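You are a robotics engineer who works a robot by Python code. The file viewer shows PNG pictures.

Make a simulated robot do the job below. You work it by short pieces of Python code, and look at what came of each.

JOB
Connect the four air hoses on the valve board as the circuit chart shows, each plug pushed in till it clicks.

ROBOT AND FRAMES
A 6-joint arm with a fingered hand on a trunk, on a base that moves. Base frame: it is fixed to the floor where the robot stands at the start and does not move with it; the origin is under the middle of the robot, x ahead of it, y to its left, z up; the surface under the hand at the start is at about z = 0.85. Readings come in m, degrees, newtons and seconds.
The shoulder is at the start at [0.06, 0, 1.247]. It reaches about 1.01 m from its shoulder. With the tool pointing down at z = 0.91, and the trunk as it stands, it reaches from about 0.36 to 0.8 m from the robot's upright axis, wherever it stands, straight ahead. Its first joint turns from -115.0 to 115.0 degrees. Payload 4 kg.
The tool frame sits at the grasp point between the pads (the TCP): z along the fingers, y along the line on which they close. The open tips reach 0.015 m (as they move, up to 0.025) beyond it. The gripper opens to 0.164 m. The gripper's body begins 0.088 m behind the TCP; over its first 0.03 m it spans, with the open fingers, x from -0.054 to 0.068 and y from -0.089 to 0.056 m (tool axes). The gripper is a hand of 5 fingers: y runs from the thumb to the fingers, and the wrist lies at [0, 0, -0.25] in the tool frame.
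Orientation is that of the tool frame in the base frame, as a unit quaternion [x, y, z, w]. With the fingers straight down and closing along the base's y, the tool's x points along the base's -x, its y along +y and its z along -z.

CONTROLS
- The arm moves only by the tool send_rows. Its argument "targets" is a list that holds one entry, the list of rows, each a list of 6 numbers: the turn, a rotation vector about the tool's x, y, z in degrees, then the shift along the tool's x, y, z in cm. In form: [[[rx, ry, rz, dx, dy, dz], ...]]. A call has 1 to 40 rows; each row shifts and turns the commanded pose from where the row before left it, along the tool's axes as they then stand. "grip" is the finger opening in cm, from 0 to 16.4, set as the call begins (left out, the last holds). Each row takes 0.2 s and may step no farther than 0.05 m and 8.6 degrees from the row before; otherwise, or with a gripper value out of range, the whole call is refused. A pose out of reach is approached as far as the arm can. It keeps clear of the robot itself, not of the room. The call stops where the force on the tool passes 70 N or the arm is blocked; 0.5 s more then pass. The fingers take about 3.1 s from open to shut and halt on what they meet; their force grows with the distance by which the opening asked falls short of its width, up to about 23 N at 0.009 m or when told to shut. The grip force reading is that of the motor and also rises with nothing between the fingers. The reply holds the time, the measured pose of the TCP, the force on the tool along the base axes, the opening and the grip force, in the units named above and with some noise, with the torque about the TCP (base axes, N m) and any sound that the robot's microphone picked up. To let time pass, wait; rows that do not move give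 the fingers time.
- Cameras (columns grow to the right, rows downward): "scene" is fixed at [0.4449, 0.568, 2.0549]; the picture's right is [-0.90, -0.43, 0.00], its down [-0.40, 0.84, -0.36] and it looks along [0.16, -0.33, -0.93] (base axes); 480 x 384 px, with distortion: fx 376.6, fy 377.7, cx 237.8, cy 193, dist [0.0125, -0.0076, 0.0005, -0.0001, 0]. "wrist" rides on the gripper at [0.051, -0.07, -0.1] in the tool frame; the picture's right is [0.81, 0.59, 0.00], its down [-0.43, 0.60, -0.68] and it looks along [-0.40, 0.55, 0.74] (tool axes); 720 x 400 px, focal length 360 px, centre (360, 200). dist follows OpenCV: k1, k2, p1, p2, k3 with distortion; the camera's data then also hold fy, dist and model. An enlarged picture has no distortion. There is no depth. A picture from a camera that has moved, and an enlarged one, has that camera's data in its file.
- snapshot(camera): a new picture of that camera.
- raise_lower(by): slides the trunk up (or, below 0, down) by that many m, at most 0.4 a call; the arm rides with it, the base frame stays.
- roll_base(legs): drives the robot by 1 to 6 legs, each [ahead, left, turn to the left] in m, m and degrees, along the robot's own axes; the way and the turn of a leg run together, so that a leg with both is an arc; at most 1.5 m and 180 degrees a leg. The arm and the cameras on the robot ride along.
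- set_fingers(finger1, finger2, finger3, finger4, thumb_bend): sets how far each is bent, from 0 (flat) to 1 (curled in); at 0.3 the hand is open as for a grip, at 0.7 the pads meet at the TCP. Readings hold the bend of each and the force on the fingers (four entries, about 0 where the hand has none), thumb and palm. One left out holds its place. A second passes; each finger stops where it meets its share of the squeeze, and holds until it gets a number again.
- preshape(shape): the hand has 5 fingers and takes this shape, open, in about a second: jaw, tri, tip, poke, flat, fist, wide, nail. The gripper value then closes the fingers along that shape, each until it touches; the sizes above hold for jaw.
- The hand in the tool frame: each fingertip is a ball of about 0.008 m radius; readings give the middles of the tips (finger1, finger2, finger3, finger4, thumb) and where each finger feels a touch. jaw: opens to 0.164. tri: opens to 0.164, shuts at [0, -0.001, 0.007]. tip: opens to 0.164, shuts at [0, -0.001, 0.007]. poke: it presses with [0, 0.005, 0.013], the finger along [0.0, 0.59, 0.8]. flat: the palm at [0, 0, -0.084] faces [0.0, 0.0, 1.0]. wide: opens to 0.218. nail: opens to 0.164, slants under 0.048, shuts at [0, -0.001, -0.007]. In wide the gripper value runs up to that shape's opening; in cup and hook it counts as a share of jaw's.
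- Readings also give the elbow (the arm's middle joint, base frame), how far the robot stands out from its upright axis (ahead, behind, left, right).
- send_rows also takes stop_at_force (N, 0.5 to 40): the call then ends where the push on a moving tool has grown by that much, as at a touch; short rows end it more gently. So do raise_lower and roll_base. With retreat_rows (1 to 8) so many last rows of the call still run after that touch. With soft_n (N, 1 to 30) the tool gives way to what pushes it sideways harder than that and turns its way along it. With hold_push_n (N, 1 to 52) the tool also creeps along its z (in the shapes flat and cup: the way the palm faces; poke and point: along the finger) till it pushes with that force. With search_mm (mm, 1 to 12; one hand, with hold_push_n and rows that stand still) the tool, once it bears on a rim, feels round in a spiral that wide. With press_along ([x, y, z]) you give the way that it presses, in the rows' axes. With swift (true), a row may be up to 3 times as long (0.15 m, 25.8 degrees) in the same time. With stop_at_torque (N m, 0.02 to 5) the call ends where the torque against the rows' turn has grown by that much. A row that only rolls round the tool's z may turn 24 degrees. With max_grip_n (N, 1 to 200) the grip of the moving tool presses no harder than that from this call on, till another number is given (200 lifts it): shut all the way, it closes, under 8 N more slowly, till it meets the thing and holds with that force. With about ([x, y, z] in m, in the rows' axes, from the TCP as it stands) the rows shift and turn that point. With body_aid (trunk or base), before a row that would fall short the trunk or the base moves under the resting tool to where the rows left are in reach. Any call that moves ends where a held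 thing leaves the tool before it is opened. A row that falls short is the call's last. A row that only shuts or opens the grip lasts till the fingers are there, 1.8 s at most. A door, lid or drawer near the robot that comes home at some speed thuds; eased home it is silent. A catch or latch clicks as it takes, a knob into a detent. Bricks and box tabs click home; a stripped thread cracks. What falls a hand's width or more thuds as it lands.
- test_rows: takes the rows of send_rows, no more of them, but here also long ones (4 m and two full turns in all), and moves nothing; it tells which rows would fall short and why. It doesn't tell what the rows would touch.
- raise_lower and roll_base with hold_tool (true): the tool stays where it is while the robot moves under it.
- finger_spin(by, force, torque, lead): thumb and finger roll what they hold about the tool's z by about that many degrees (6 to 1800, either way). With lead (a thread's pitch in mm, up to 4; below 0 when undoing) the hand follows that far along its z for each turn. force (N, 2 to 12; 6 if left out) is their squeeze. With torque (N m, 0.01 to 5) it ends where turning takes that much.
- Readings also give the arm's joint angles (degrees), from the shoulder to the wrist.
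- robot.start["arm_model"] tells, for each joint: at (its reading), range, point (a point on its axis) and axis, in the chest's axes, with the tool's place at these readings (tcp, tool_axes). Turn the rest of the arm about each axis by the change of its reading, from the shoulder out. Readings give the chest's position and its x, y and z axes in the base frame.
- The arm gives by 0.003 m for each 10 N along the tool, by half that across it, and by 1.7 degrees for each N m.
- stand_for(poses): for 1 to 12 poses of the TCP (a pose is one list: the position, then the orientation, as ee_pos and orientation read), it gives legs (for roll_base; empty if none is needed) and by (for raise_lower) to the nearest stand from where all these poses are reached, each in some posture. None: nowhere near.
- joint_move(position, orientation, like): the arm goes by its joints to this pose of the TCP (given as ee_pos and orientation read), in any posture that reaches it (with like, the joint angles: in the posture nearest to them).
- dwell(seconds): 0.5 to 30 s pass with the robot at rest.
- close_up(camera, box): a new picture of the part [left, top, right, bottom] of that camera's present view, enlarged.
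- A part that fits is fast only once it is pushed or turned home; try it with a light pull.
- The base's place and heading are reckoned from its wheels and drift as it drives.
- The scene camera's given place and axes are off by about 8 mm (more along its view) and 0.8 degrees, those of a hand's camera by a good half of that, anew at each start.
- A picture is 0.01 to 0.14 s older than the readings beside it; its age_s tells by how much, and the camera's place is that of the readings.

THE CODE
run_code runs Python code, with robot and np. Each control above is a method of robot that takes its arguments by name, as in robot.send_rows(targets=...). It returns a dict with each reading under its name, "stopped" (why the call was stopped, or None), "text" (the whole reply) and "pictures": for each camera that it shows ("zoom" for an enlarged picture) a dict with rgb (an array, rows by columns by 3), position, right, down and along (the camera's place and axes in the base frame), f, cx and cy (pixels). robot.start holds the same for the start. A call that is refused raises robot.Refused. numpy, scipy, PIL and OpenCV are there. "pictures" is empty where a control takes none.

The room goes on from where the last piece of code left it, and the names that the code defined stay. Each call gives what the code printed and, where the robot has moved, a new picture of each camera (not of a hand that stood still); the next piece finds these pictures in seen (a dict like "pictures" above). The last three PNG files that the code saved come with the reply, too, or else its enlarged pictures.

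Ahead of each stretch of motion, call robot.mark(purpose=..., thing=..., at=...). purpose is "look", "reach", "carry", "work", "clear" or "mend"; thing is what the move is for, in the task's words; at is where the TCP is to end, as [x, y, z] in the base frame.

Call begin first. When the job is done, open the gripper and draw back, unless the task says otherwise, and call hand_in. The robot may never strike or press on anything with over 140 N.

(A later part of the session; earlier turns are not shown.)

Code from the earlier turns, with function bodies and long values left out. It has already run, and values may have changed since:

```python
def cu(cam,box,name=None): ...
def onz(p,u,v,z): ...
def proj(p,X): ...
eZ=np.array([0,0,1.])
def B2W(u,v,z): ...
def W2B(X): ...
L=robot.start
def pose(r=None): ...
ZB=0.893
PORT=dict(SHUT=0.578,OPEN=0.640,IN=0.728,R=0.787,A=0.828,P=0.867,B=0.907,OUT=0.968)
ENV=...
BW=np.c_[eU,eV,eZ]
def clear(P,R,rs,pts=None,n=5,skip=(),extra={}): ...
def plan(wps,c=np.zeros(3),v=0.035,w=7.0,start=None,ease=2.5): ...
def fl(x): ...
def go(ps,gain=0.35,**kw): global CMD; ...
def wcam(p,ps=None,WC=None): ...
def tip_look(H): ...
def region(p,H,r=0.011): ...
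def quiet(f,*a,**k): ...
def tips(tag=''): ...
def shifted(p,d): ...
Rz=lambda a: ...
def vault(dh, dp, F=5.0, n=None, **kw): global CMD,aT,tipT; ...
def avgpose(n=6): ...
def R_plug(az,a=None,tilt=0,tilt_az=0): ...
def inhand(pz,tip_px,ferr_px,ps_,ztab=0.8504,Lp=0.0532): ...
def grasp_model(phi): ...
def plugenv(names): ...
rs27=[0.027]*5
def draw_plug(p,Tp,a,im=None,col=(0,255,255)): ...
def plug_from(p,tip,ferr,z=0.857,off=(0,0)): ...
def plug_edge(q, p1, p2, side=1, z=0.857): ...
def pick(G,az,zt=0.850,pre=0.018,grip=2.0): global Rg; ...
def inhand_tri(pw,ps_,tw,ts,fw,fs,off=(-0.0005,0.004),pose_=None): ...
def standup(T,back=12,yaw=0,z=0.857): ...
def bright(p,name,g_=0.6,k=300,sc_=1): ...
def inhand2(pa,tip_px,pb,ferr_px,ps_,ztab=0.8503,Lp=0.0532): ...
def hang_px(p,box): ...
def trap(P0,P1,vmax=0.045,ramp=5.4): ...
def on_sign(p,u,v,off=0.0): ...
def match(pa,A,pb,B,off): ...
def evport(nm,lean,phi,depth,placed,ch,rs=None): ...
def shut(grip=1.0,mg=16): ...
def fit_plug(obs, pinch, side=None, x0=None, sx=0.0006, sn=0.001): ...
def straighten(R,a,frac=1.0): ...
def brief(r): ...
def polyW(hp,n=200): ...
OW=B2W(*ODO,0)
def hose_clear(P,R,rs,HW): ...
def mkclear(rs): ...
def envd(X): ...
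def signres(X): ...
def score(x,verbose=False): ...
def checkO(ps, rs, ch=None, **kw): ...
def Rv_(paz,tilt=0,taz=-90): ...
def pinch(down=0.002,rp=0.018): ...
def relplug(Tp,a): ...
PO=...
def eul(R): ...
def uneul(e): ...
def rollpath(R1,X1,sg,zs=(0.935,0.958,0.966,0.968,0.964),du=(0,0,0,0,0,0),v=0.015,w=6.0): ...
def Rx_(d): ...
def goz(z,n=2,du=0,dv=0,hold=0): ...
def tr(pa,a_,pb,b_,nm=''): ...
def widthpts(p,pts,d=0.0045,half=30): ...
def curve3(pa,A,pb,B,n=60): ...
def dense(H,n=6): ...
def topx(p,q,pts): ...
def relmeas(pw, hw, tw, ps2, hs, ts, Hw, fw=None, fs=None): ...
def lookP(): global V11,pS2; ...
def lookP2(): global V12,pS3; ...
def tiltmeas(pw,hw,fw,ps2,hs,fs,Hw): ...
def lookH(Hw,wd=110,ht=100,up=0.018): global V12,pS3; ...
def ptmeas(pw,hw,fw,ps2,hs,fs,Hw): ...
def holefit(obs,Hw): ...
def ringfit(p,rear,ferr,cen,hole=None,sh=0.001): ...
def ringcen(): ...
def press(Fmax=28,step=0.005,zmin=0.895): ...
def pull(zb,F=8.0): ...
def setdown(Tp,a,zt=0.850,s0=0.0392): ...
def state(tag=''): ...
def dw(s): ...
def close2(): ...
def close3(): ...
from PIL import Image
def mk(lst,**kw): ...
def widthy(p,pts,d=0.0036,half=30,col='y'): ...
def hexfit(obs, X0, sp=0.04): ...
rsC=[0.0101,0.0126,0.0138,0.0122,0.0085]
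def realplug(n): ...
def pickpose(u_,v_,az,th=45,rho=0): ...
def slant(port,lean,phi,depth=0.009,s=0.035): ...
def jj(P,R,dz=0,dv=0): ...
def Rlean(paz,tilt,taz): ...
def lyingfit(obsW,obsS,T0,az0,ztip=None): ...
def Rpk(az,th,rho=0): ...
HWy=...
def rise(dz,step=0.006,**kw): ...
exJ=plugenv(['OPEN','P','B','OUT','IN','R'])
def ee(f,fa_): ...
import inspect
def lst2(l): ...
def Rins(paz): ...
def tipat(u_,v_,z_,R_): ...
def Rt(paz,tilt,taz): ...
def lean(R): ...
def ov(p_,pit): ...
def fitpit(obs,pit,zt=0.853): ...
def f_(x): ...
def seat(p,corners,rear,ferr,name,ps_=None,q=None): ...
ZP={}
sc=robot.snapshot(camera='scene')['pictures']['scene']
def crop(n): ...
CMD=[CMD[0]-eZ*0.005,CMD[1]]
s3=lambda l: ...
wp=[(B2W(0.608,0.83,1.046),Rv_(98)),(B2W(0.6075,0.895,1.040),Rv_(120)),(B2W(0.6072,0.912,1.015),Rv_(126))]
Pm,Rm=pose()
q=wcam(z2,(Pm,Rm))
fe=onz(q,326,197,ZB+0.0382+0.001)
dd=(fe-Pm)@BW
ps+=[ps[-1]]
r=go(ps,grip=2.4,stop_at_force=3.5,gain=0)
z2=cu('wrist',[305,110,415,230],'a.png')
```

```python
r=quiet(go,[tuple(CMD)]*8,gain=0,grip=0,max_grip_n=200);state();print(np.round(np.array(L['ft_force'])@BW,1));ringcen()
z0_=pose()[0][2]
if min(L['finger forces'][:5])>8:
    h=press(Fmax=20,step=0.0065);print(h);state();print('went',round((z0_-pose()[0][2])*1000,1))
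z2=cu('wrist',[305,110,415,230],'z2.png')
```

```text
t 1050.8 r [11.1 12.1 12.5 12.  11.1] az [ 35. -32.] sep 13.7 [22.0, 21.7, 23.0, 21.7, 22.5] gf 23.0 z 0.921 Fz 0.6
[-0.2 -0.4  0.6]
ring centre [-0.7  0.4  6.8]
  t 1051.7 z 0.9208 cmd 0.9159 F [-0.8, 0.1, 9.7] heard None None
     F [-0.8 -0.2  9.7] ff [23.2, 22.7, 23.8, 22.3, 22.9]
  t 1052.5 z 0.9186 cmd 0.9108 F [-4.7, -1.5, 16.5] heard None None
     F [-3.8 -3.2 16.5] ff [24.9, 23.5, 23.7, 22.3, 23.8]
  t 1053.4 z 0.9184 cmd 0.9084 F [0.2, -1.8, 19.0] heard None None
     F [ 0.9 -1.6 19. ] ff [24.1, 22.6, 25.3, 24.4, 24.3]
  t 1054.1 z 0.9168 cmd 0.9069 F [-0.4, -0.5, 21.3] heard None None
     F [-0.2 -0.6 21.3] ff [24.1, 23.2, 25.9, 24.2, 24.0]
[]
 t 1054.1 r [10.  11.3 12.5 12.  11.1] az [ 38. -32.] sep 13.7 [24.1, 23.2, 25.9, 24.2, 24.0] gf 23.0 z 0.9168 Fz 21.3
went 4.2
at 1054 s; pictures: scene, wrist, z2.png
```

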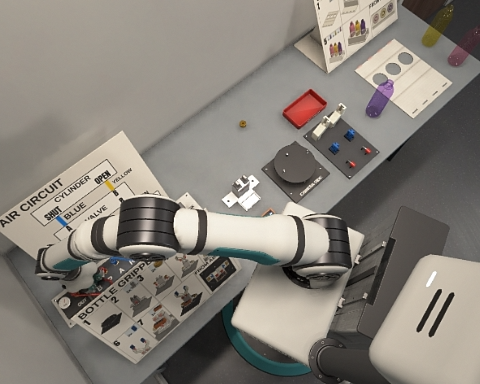

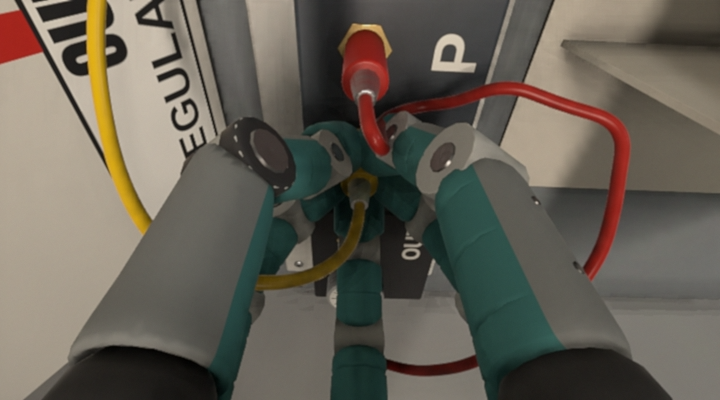

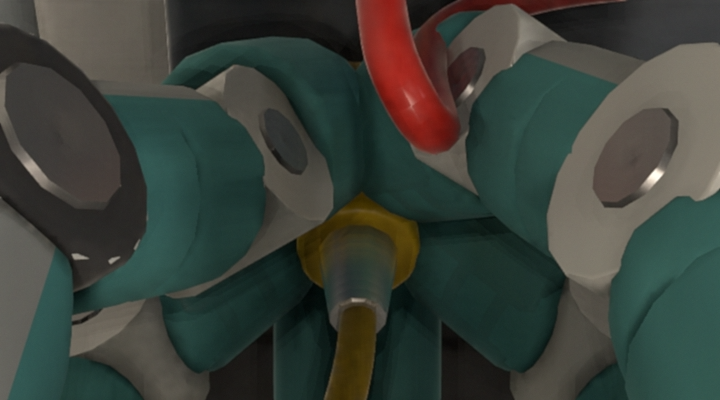

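```python
robot.mark(purpose='clear',thing='let go of yellow plug in B',at=B2W(0.607,0.913,1.02).tolist())
r=goz(CMD[0][2]+0.008,n=3,hold=0)
r=go([tuple(CMD)]*6,gain=0,grip=2.4);state()
r=rise(0.022);state()
if not r['stopped']:
    ps=[(CMD[0]+eZ*z_,CMD[1]) for z_ in [0.002,0.005]+list(np.arange(0.009,0.0745,0.005))]
    r=go(ps,grip=3.6,stop_at_force=3.5,gain=0);state()
z2=cu('wrist',[230,0,530,260],'a.png')
```

```text
t 1054.9 z 0.9192 cmd 0.9149 F [2.5, 1.9, 3.8] heard None None
t 1057.3 stopped None B [0.6073 0.9128 0.9188] F [0.7, 0.2, -0.2] T [0.01, 0.01, 0.01] q [-27.2, 57.1, 0.0, 82.8, 0.1, 39.9, -79.7]
  bend [0.64, 0.64, 0.64, 0.64, 0.64] ff [0.0, 0.0, 0.0, 0.1, 0.0, 0.1] gap 0.0241 gf 0.0 {}
  meas-cmd mm [0.8 2.1 3.9] deg [ 0.06 -0.1  -0.28]
 t 1057.3 r [20.6 20.1 20.5 19.3 20.1] az [ 37. -36.] sep 24.4 [0.0, 0.0, 0.0, 0.1, 0.0] gf 0.0 z 0.9188 Fz -0.2
t 1058.6 stopped None B [0.6063 0.9104 0.9377] F [0.4, 0.9, 0.0] T [0.0, -0.01, 0.0] q [-27.2, 54.6, 0.0, 84.2, 0.1, 40.9, -79.6]
  bend [0.64, 0.64, 0.64, 0.64, 0.64] ff [0.0, 0.0, 0.1, 0.0, 0.0, 0.0] gap 0.0239 gf 0.0 {}
  meas-cmd mm [-0.2 -0.2  0.8] deg [ 0.22 -0.14 -0.28]
 t 1058.6 r [19.8 20.3 20.8 19.3 20.1] az [ 33. -37.] sep 23.4 [0.0, 0.0, 0.1, 0.0, 0.0] gf 0.0 z 0.9377 Fz 0.0
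t 1062.3 stopped None B [0.6087 0.9092 1.0107] F [0.9, 0.3, -0.4] T [0.01, 0.01, 0.0] q [-27.0, 46.9, 0.0, 85.9, 0.1, 47.0, -79.9]
  bend [0.61, 0.62, 0.61, 0.61, 0.61] ff [0.0, 0.0, 0.1, 0.0, 0.1, 0.1] gap 0.0364 gf 0.1 {}
  meas-cmd mm [ 2.3 -1.3 -0.5] deg [-0.02 -0.05 -0.18]
 t 1062.3 r [26.7 26.2 25.9 25.7 25.2] az [ 38. -35.] sep 31.0 [0.0, 0.0, 0.1, 0.0, 0.1] gf 0.1 z 1.0107 Fz -0.4
at 1062 s; pictures: scene, wrist, a.png
```

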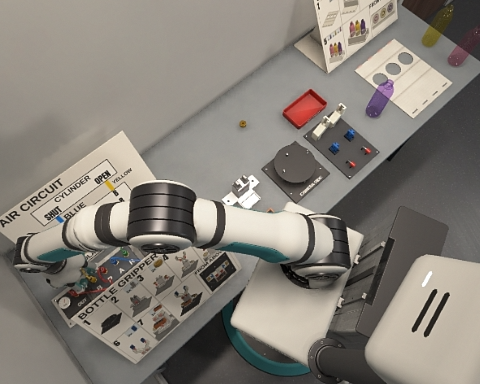

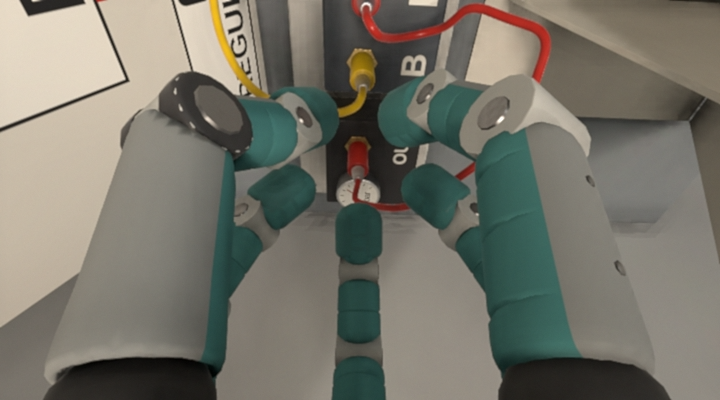

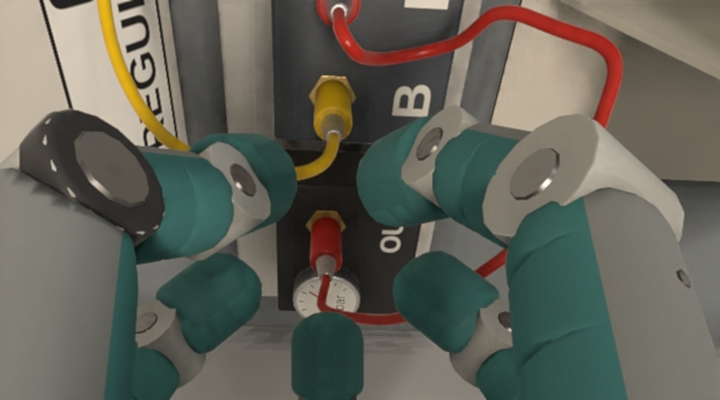

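```python
pa_=cu('wrist',[335,40,395,105],'a.png');pb_=cu('wrist',[320,125,400,215],'b.png')
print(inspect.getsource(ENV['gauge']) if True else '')
```

```text
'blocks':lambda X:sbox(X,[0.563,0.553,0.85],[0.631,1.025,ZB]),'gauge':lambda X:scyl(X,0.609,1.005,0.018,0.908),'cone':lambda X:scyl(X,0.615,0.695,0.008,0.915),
at 1062 s; pictures: a.png, b.png
```

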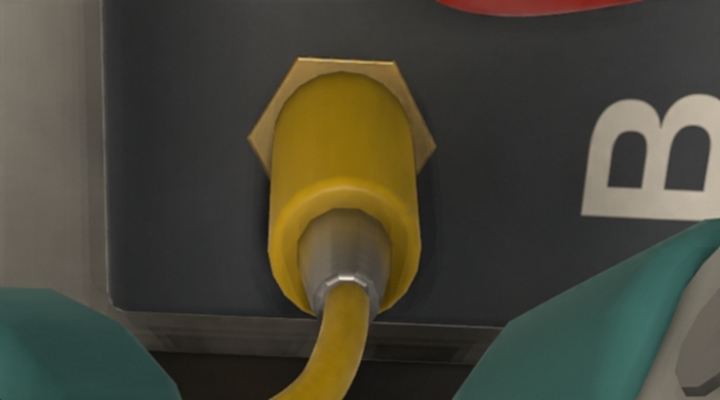

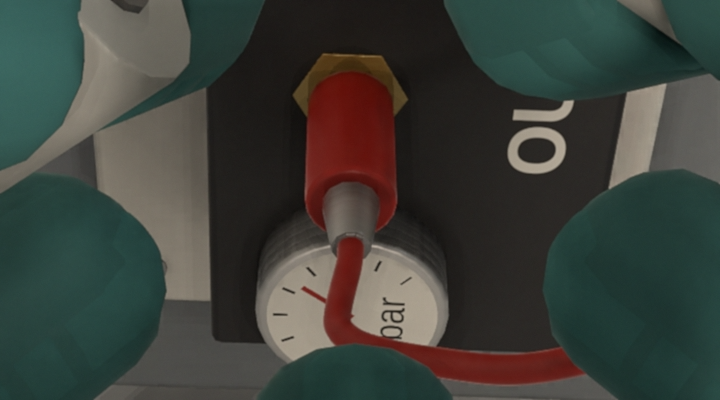

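```python
i1=seat(pa_,[(298,57),(394,62),(437,147),(248,138)],(345,250),(346,300),'B')
i2=seat(pb_,[(322,53),(382,56),(409,99),(292,96)],(351,203),(350,248),'OUT')
q=wcam(pb_,pose())
print('OUT hole',W2B(onz(q,350,97,ZB+0.001)))
for z_ in (0.902,0.905,0.908):
    a_=onz(q,256,310,z_);b_=onz(q,450,315,z_);print(z_,W2B((a_+b_)/2),round(np.linalg.norm(a_-b_)*500,1),'near rim top',W2B(onz(q,352,236,z_)))
print('near rim base',W2B(onz(q,352,203,ZB)))
for paz in (86,100,115,129):
  for z_ in (0.9215,0.924):
    R_=Rv_(paz);P_=B2W(*PO['OUT'],z_)
    print(paz,z_,[clear(P_-OW,R_,rs_,n=1)[0] for rs_ in ([0.020]*5,rsC)], clear(P_-OW-eZ*0.004,R_,rsC,n=1))
```

```text
B gap mm -0.9 rot 0.3 dz 1.6 tilt [-0.004  0.   ] rms 0.9
OUT gap mm 2.8 rot 1.0 dz 1.7 tilt [-0.002  0.001] rms 1.2
OUT hole [0.6079 0.9726 0.894 ]
0.902 [0.6055 1.0126 0.902 ] 17.1 near rim top [0.6065 0.9952 0.902 ]
0.905 [0.6056 1.0099 0.905 ] 16.9 near rim top [0.6066 0.9928 0.905 ]
0.908 [0.6057 1.0072 0.908 ] 16.7 near rim top [0.6067 0.9903 0.908 ]
near rim base [0.6065 0.9952 0.893 ]
86 0.9215 [(0, 'gauge', 'f2tip'), (4, 'gauge', 'f2tip')] [(2, 'gauge', 'f2tip')]
86 0.924 [(2, 'gauge', 'f2tip'), (5, 'gauge', 'f2tip')] [(3, 'gauge', 'f2tip')]
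100 0.9215 [(0, 'gauge', 'f3tip'), (3, 'gauge', 'f3tip')] [(1, 'gauge', 'f3tip')]
100 0.924 [(2, 'gauge', 'f3tip'), (4, 'gauge', 'f3tip')] [(2, 'gauge', 'f3tip')]
115 0.9215 [(-2, 'gauge', 'f3tip'), (1, 'gauge', 'f3tip')] [(-1, 'gauge', 'f3tip')]
115 0.924 [(0, 'gauge', 'f3tip'), (3, 'gauge', 'f3tip')] [(0, 'gauge', 'f3tip')]
129 0.9215 [(-2, 'gauge', 'f3tip'), (1, 'gauge', 'f3tip')] [(-1, 'gauge', 'f3tip')]
129 0.924 [(0, 'gauge', 'f3tip'), (3, 'gauge', 'f3tip')] [(0, 'gauge', 'f3tip')]
at 1062 s; pictures: none, as the robot has not moved
```

```python
robot.mark(purpose='mend',thing='press red plug in OUT flush',at=B2W(0.6075,0.9725,0.919).tolist())
Pm,Rm=pose();off=CMD[0]-Pm
wp=[(B2W(0.6075,0.935,1.02)+off*0.5,Rv_(126)),(B2W(0.607,0.966,1.012)+off*0.5,Rv_(121)),(B2W(0.607,0.9725,0.985)+off*0.5,Rv_(120))]
ps=plan(wp,v=0.012,w=6);ps+=[ps[-1]]
checkO(ps,rs27,extra=exJ)
r=go(ps);state()
z2=cu('wrist',[250,40,500,280],'a.png')
```

```text
11 rows; qmin [-31.  47.  72.   0.  47. -80.] qmax [-27.  57.  86.   0.  53. -67.] maxstep [1. 2. 2. 0. 1. 2.] end [-31.  57.  72.   0.  51. -67.] 
    [(41, 'plugOUT', 'f2tip', 9), (48, 'plugB', 'f5tip', 9), (54, 'rib2', 'f2prox', 0), (55, 'lwall', 'f3prox', 7), (61, 'bsign', 'f2prox', 2)]
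t 1064.5 stopped None B [0.6058 0.9728 0.9856] F [0.9, -0.2, 0.5] T [-0.01, 0.0, 0.04] q [-30.8, 56.1, 0.0, 72.7, 0.0, 51.0, -67.3]
  bend [0.61, 0.61, 0.61, 0.61, 0.61] ff [0.0, 0.1, 0.1, 0.0, 0.1, 0.1] gap 0.0364 gf 0.0 {}
  meas-cmd mm [ 0.  -0.3  0.4] deg [-0.1  -0.05  0.3 ]
 t 1064.5 r [26.7 26.2 25.9 25.7 25.2] az [ 38. -35.] sep 31.0 [0.0, 0.1, 0.1, 0.0, 0.1] gf 0.0 z 0.9856 Fz 0.5
at 1065 s; pictures: scene, wrist, a.png
```

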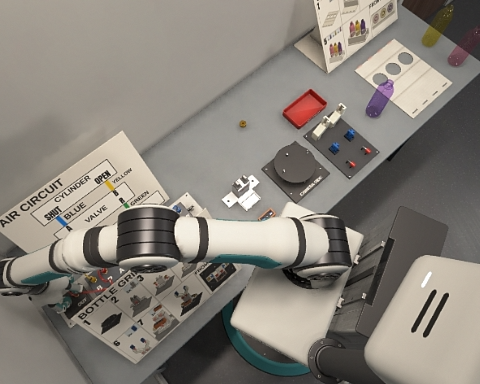

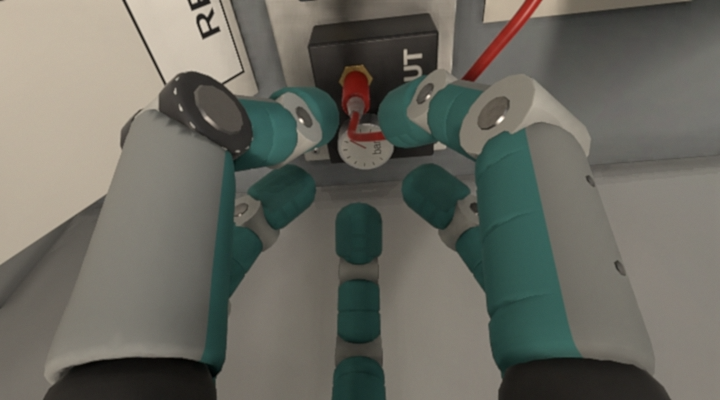

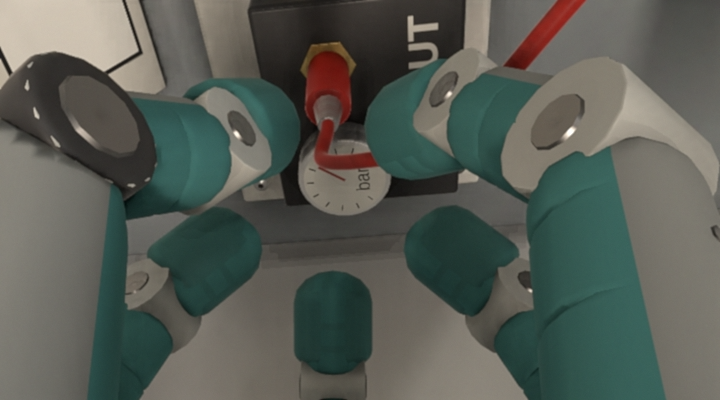

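```python
ps=plan([(CMD[0]+B2W(0.001,-0.0005,-0.030),CMD[1])],v=0.006,ease=0)
r=go(ps,stop_at_force=3,gain=0)
if not r['stopped']:
    ps=plan([(CMD[0]-eZ*0.012,CMD[1])],v=0.004,ease=0);ps+=[ps[-1]]
    r=go(ps,grip=2.8,stop_at_force=3,gain=0)
state()
z2=cu('wrist',[270,70,470,260],'a.png')
```

```text
t 1066.2 stopped None B [0.6081 0.9717 0.9542] F [-0.3, 0.5, 0.8] T [0.02, 0.0, -0.05] q [-30.6, 59.5, 0.0, 71.4, 0.0, 49.0, -67.5]
  bend [0.61, 0.61, 0.61, 0.61, 0.61] ff [0.0, 0.0, 0.1, 0.0, 0.0, 0.0] gap 0.0364 gf 0.1 {}
  meas-cmd mm [ 1.3 -0.8 -1.2] deg [-0.07 -0.03  0.2 ]
t 1067.6 stopped None B [0.608  0.9728 0.943 ] F [-0.3, -0.6, 0.1] T [-0.01, 0.01, 0.01] q [-30.7, 60.8, 0.0, 70.8, 0.0, 48.2, -67.5]
  bend [0.64, 0.63, 0.64, 0.63, 0.63] ff [0.0, 0.1, 0.0, 0.0, 0.0, 0.0] gap 0.0286 gf 0.0 {}
  meas-cmd mm [ 1.2  0.2 -0.4] deg [-0.07 -0.03  0.2 ]
 t 1067.6 r [21.1 21.6 21.6 22.  21.8] az [ 33. -37.] sep 24.8 [0.0, 0.1, 0.0, 0.0, 0.0] gf 0.0 z 0.943 Fz 0.1
at 1068 s; pictures: scene, wrist, a.png
```

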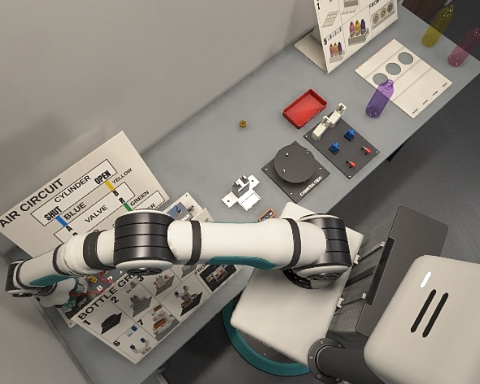

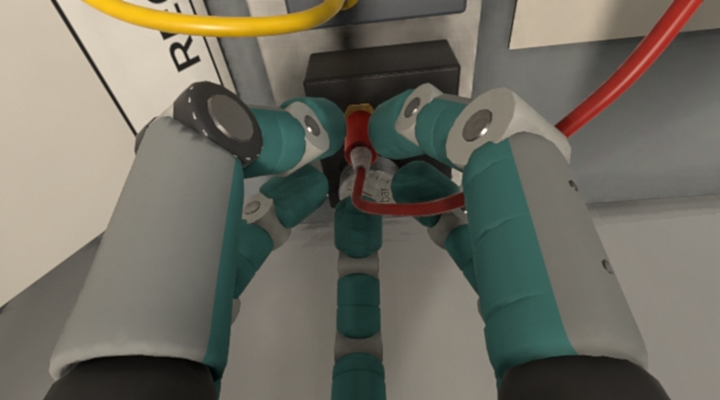

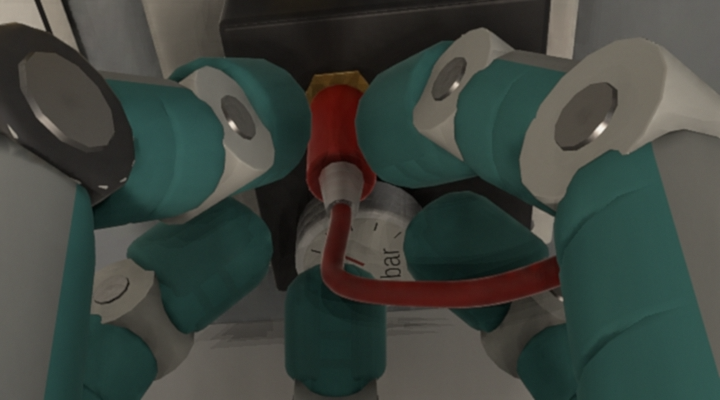

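```python
Pm,Rm=pose();q=wcam(z2,(Pm,Rm));fe=onz(q,342,208,ZB+0.0382+0.0015);print(W2B(fe),W2B(Pm))
dd=(fe-Pm)@BW;print(np.round(dd*1000,1))
ps=plan([(CMD[0]+B2W(np.clip(dd[0],-0.002,0.002),np.clip(dd[1],-0.002,0.002),0.9235-Pm[2]),CMD[1])],v=0.004,ease=1.5);ps+=[ps[-1]]
r=go(ps,grip=2.4,stop_at_force=3.0,gain=0);state()
z2=cu('wrist',[305,110,415,230],'a.png')
```

```text
[0.608  0.9735 0.9327] [0.608  0.9728 0.943 ]
[ -0.1   0.7 -10.3]
t 1069.3 stopped stopped in row 6: the force on the tool changed by as much as was asked; the commanded pose now lies on the row's line, as far along as the tool got B [0.608  0.972  0.9289] F [-0.5, 0.2, 0.1] T [-0.02, -0.01, -0.03] q [-30.7, 62.4, 0.0, 69.9, 0.0, 47.4, -67.5]
  bend [0.64, 0.63, 0.63, 0.63, 0.64] ff [0.0, 0.1, 0.0, 0.1, 0.1, 0.0] gap 0.0242 gf 0.1 {}
  meas-cmd mm [ 1.2 -1.1 -0.1] deg [-0.07 -0.03  0.2 ]
 t 1069.3 r [19.7 21.6 21.8 21.  19.5] az [ 33. -36.] sep 24.7 [0.0, 0.1, 0.0, 0.1, 0.1] gf 0.1 z 0.9289 Fz 0.1
at 1069 s; pictures: scene, wrist, a.png
```

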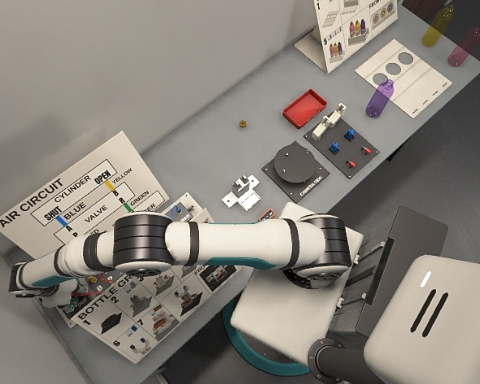

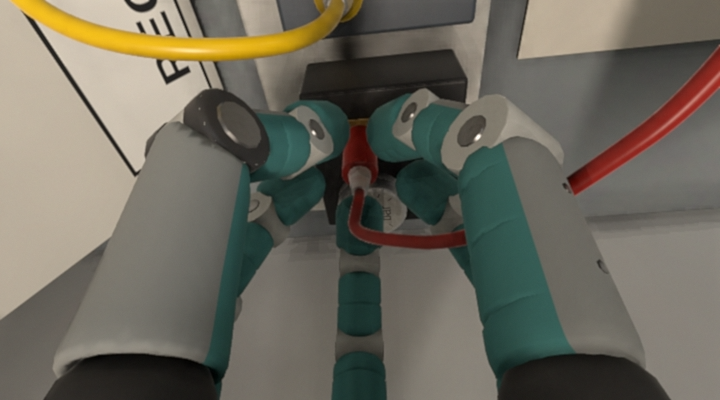

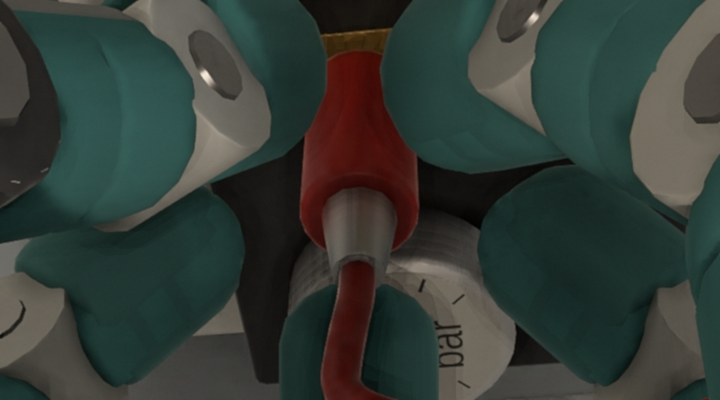

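```python
r=go([(CMD[0]-eZ*z_,CMD[1]) for z_ in (0.0012,0.0026,0.004,0.004)],gain=0,stop_at_force=4);state()
if not r['stopped']:
    r=quiet(go,[tuple(CMD)]*8,gain=0,grip=0,max_grip_n=200);state();print(np.round(np.array(L['ft_force'])@BW,1));ringcen()
z2=cu('wrist',[305,110,415,230],'z2.png')
```

```text
t 1070.3 stopped None B [0.6082 0.9727 0.9242] F [0.6, -0.2, 0.4] T [-0.01, 0.0, -0.01] q [-30.7, 62.9, 0.0, 69.7, 0.0, 47.2, -67.5]
  bend [0.64, 0.64, 0.64, 0.64, 0.64] ff [0.0, 0.0, 0.0, 0.1, 0.0, 0.1] gap 0.0236 gf 0.0 {}
  meas-cmd mm [ 1.4 -0.4 -0.8] deg [-0.07 -0.03  0.2 ]
 t 1070.3 r [19.9 20.  20.5 19.5 19.5] az [ 37. -36.] sep 24.0 [0.0, 0.0, 0.0, 0.1, 0.0] gf 0.0 z 0.9242 Fz 0.4
 t 1072.9 r [10.4 13.  14.1 11.8  9.8] az [ 38. -35.] sep 16.3 [17.5, 20.6, 21.7, 20.9, 21.6] gf 22.0 z 0.9243 Fz -0.1
[ 0.8  0.4 -0.1]
ring centre [-0.2  2.2  7.2]
at 1073 s; pictures: scene, wrist, z2.png
```

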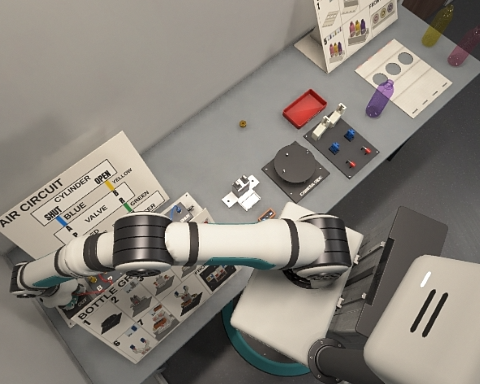

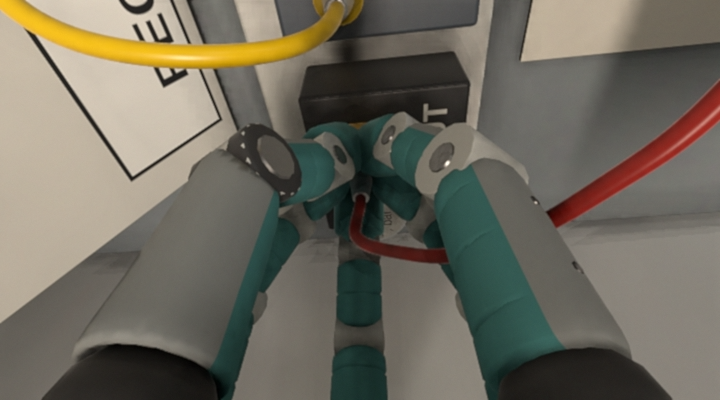

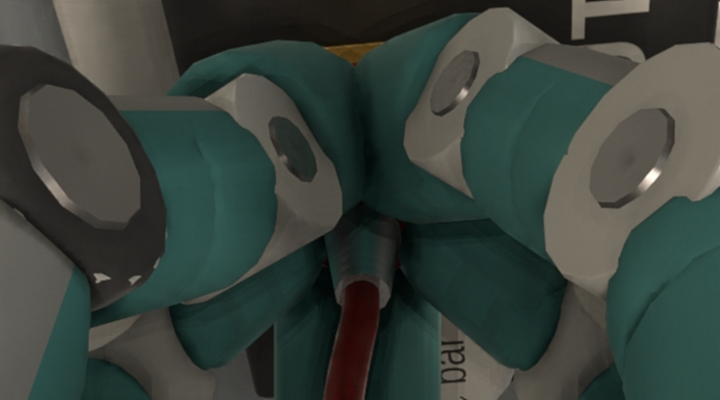

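```python
z0_=pose()[0][2]
h=press(Fmax=20,step=0.0065);print(h);state();print('went',round((z0_-pose()[0][2])*1000,1))
z2=cu('wrist',[305,110,415,230],'z2.png')
```

```text
t 1074.0 z 0.9233 cmd 0.9185 F [0.5, 1.1, 9.2] heard None None
     F [0.  1.2 9.2] ff [20.0, 23.1, 24.2, 23.2, 24.1]
  t 1074.7 z 0.9221 cmd 0.9132 F [-4.2, -1.0, 18.4] heard None None
     F [-3.5 -2.5 18.4] ff [22.5, 24.8, 24.2, 23.5, 26.0]
  t 1075.5 z 0.922 cmd 0.9115 F [-2.0, -0.9, 22.0] heard None None
     F [-1.5 -1.6 22. ] ff [22.4, 24.4, 25.1, 24.4, 26.7]
[]
 t 1075.5 r [11.3 13.  14.1 11.8  8.9] az [ 38. -35.] sep 16.3 [22.4, 24.4, 25.1, 24.4, 26.7] gf 23.1 z 0.922 Fz 22.0
went 2.3
at 1076 s; pictures: scene, wrist, z2.png
```

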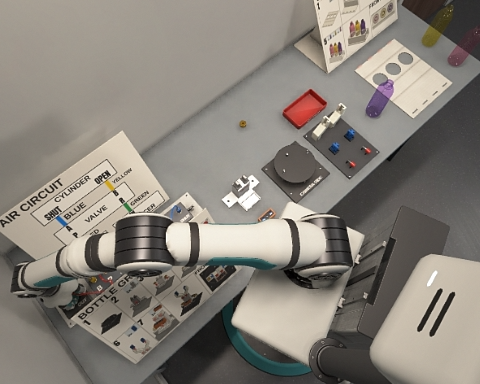

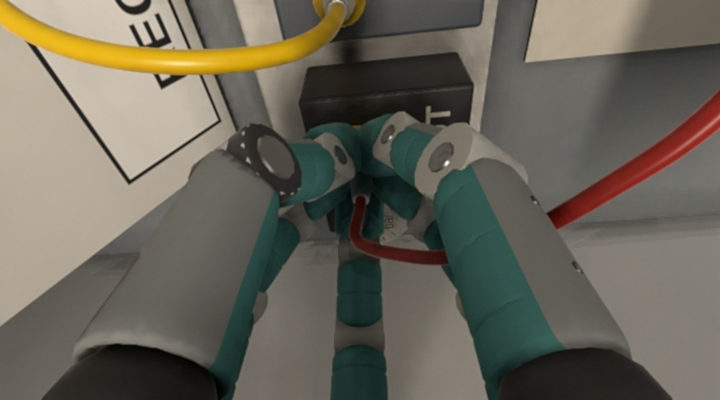

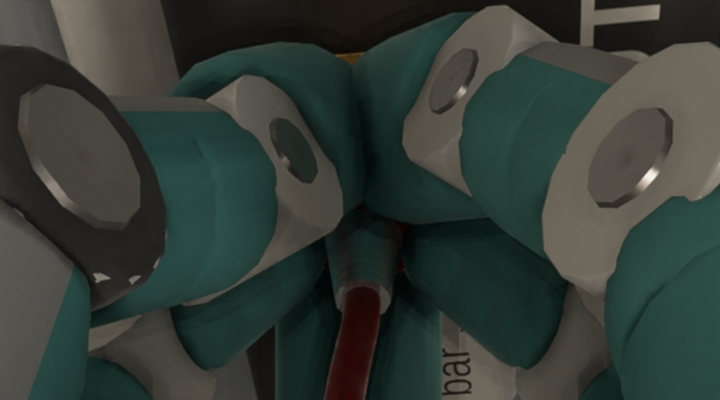

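```python
robot.mark(purpose='clear',thing='let go of red plug in OUT',at=B2W(0.607,0.972,1.02).tolist())
r=goz(CMD[0][2]+0.0085,n=3,hold=0)
r=go([tuple(CMD)]*6,gain=0,grip=2.4);state()
r=rise(0.022);state()
if not r['stopped']:
    ps=[(CMD[0]+eZ*z_,CMD[1]) for z_ in [0.002,0.005]+list(np.arange(0.009,0.0745,0.005))]
    r=go(ps,grip=3.6,stop_at_force=3.5,gain=0);state()
pa_=cu('wrist',[325,35,395,105],'a.png')
```

```text
t 1076.3 z 0.9221 cmd 0.92 F [1.5, -0.4, 3.8] heard None None
t 1078.7 stopped None B [0.6073 0.9732 0.9229] F [-0.2, -0.2, -0.5] T [0.02, 0.03, 0.01] q [-30.7, 63.1, 0.0, 69.7, -0.1, 46.9, -67.4]
  bend [0.64, 0.64, 0.64, 0.64, 0.64] ff [0.0, 0.0, 0.0, 0.1, 0.0, 0.1] gap 0.0236 gf 0.1 {}
  meas-cmd mm [1.9 0.7 2.9] deg [ 0.14 -0.19  0.2 ]
 t 1078.7 r [20.  20.3 20.1 19.7 20.4] az [ 36. -37.] sep 24.0 [0.0, 0.0, 0.0, 0.1, 0.0] gf 0.1 z 0.9229 Fz -0.5
t 1080.0 stopped None B [0.6066 0.9723 0.9418] F [1.4, -0.3, -0.2] T [0.01, 0.01, 0.0] q [-30.7, 60.6, 0.0, 71.3, -0.1, 47.8, -67.4]
  bend [0.64, 0.64, 0.64, 0.64, 0.64] ff [0.0, 0.0, 0.0, 0.0, 0.0, 0.0] gap 0.0236 gf 0.0 {}
  meas-cmd mm [ 1.2 -0.3 -0.2] deg [ 0.14 -0.19  0.2 ]
 t 1080.0 r [20.  20.3 20.1 19.7 20.4] az [ 36. -37.] sep 24.0 [0.0, 0.0, 0.0, 0.0, 0.0] gf 0.0 z 0.9418 Fz -0.2
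t 1083.6 stopped None B [0.6054 0.9722 1.017 ] F [-0.5, 0.7, -0.2] T [-0.01, 0.01, 0.01] q [-30.8, 52.8, 0.0, 73.7, -0.1, 53.1, -67.3]
  bend [0.61, 0.61, 0.61, 0.61, 0.61] ff [0.0, 0.0, 0.1, 0.1, 0.0, 0.0] gap 0.0358 gf 0.0 {}
  meas-cmd mm [-0.4 -0.2  1.1] deg [ 0.09 -0.12  0.13]
 t 1083.6 r [25.5 26.1 25.6 26.5 25.6] az [ 35. -37.] sep 30.5 [0.0, 0.0, 0.1, 0.1, 0.0] gf 0.0 z 1.017 Fz -0.2
at 1084 s; pictures: scene, wrist, a.png
```

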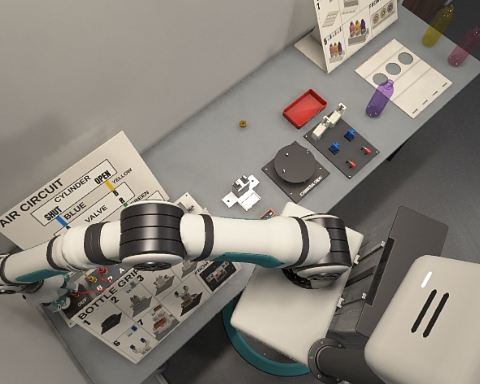

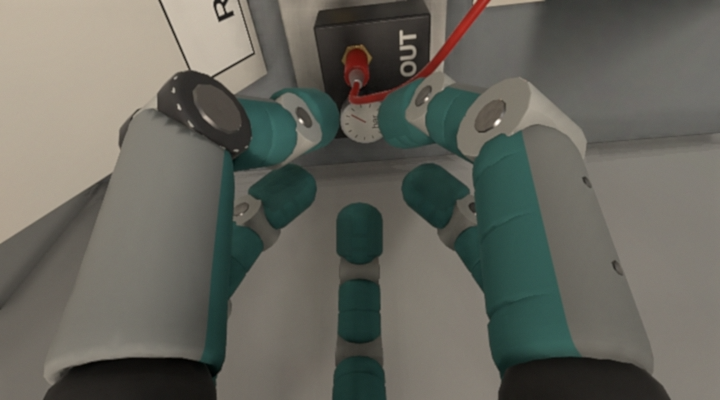

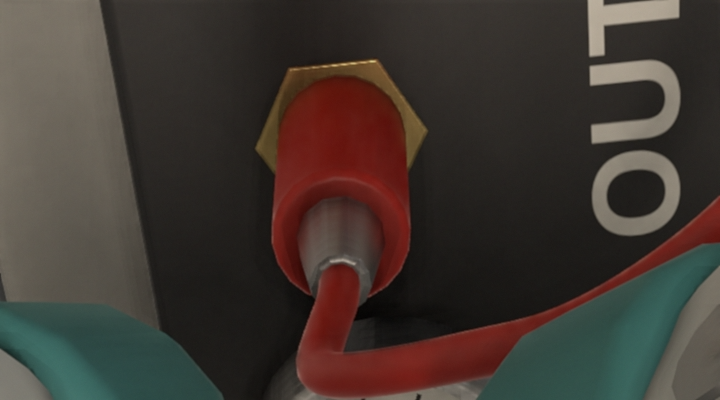

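```python
i1=seat(pa_,[(288,68),(378,59),(428,131),(255,149)],(341,238),(340,282),'OUT')
robot.mark(purpose='clear',thing='draw the hand back from the valve board',at=B2W(0.60,0.42,1.12).tolist())
wp=[(B2W(0.607,0.96,1.05),Rv_(120)),(B2W(0.61,0.88,1.075),Rv_(121)),(B2W(0.61,0.74,1.08),Rv_(124)),(B2W(0.608,0.63,1.065),Rv_(126))]
ps=plan(wp,v=0.03);ps+=[ps[-1]]
checkO(ps,rs27,extra=exJ)
r=go(ps);state()
for n in ['IN','R','A','P','B','OUT']:
    px=proj(sc,B2W(0.612,PORT[n],ZB+0.012));b=[int(round(px[0]))-5,int(round(px[1]))-4];ZP[n]=cu('scene',[b[0],b[1],b[0]+10,b[1]+8])
Image.fromarray(np.vstack([np.hstack([crop('R'),crop('A')]),np.hstack([crop('B'),crop('OUT')])])).save('b.png')
```

```text
OUT gap mm -0.5 rot 0.4 dz 2.5 tilt [-0.004  0.001] rms 1.2
16 rows; qmin [ -31.   20.   74.   -0.   37. -102.] qmax [ -2.  53. 122.   0.  55. -67.] maxstep [3. 4. 5. 0. 2. 4.] end [  -2.   20.  122.    0.   37. -102.] 
    [(54, 'bsign', 'f2prox', 12), (57, 'lwall', 'f3prox', 0), (64, 'rib1', 'f2prox', 13), (68, 'rib2', 'f2prox', 3), (78, 'plugOUT', 'f3tip', 0)]
t 1087.0 stopped None B [0.6078 0.6282 1.0637] F [-0.2, 0.6, -0.5] T [0.02, 0.01, 0.02] q [-2.0, 20.5, 0.0, 122.1, 0.5, 37.6, -101.9]
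  bend [0.61, 0.61, 0.61, 0.61, 0.61] ff [0.0, 0.0, 0.0, 0.1, 0.0, 0.0] gap 0.0358 gf 0.0 {}
  meas-cmd mm [-0.2 -1.8 -1.3] deg [ 0.19  0.37 -0.52]
 t 1087.0 r [25.5 26.1 25.6 26.5 25.6] az [ 35. -37.] sep 30.5 [0.0, 0.0, 0.0, 0.1, 0.0] gf 0.0 z 1.0637 Fz -0.5
at 1087 s; pictures: scene, wrist, b.png
```

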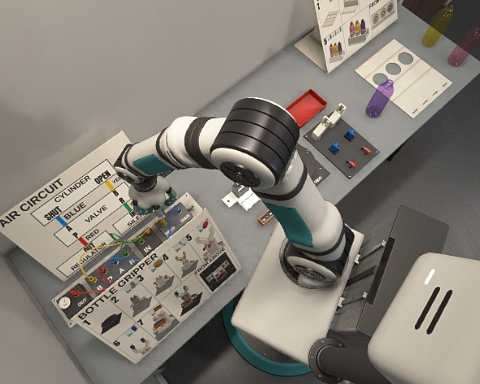

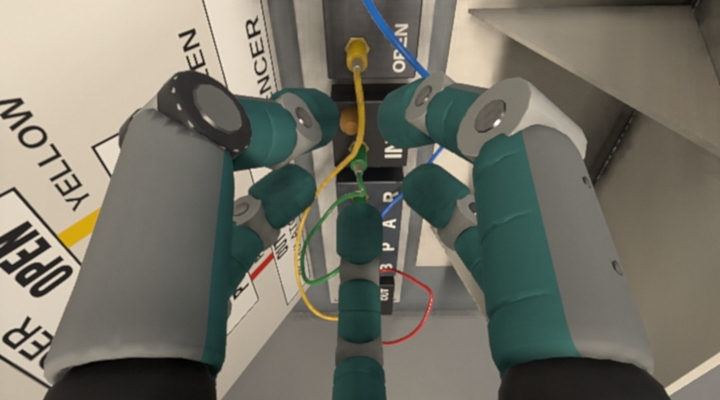

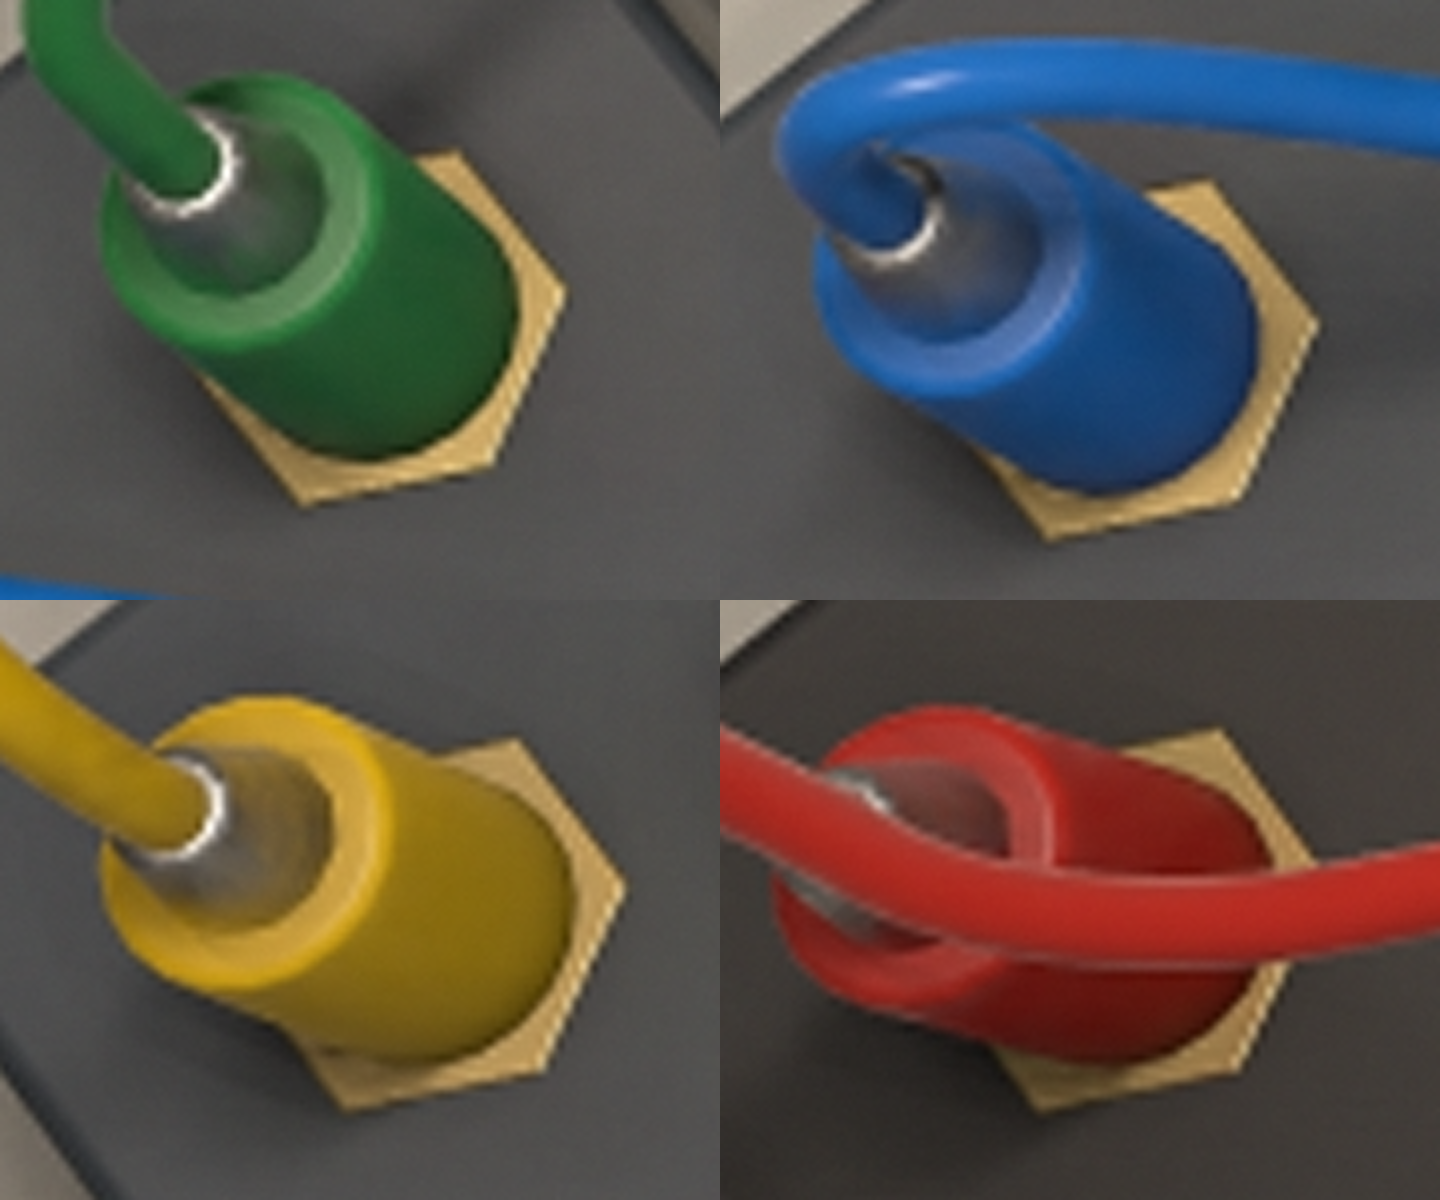

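```python
D={'R':((0,0),[(458,149),(568,292),(495,465),(305,507)],(243,212),(183,163)),
'A':((720,0),[(1213,179),(1321,322),(1241,498),(1051,542)],(953,258),(886,208)),
'B':((0,600),[(518,737),(627,886),(545,1070),(348,1112)],(247,843),(170,808)),
'OUT':((720,600),[(1221,728),(1241,1070),(1041,1113)],(923,857),(838,828))}
for n,(o,cs,re_,fe_) in D.items():
    cv=lambda p:((p[0]-o[0]+0.5)/4-0.5+160,(p[1]-o[1]+0.5)/4-0.5+125)
    im=seat(None,[cv(x) for x in cs],cv(re_),cv(fe_),n,q=ZP[n])
pa_=cu('wrist',[330,28,384,82],'a.png')
```

```text
R gap mm -0.1 rot 0.2 dz 0.0 tilt [ 0.001 -0.003] rms 0.7
A gap mm 2.4 rot 0.3 dz 0.0 tilt [-0.     0.003] rms 0.7
B gap mm -0.4 rot 0.1 dz 0.0 tilt [ 0.001 -0.001] rms 0.4
OUT gap mm -1.0 rot 0.1 dz 0.1 tilt [ 0.001 -0.001] rms 0.4
at 1087 s; pictures: a.png
```

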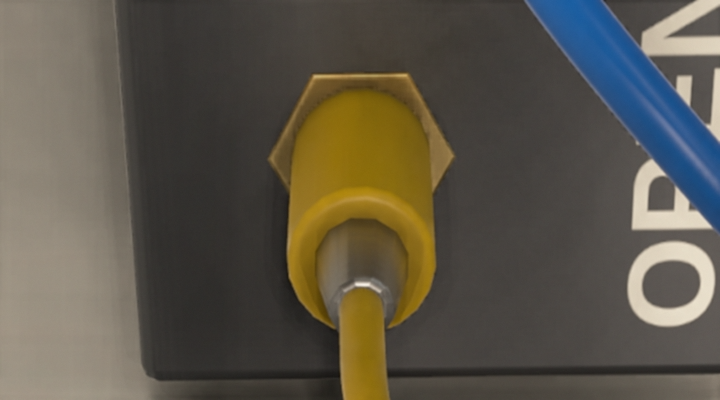

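```python
i1=seat(pa_,[(313,74),(409,73),(455,158),(268,159)],(361,259),(361,305),'OPEN')
for n in ['OPEN','SHUT']:
    px=proj(sc,B2W(0.612,PORT[n],ZB+0.012));b=[int(round(px[0]))-5,int(round(px[1]))-4];ZP[n]=cu('scene',[b[0],b[1],b[0]+10,b[1]+8])
Image.fromarray(np.vstack([np.hstack([crop('IN'),crop('P')]),np.hstack([crop('OPEN'),crop('SHUT')])])).save('b.png')
pb_=cu('wrist',[335,135,385,185],'a.png')
```

```text
OPEN gap mm -0.2 rot -0.3 dz 1.5 tilt [0.002 0.001] rms 0.8
at 1087 s; pictures: b.png, a.png
```

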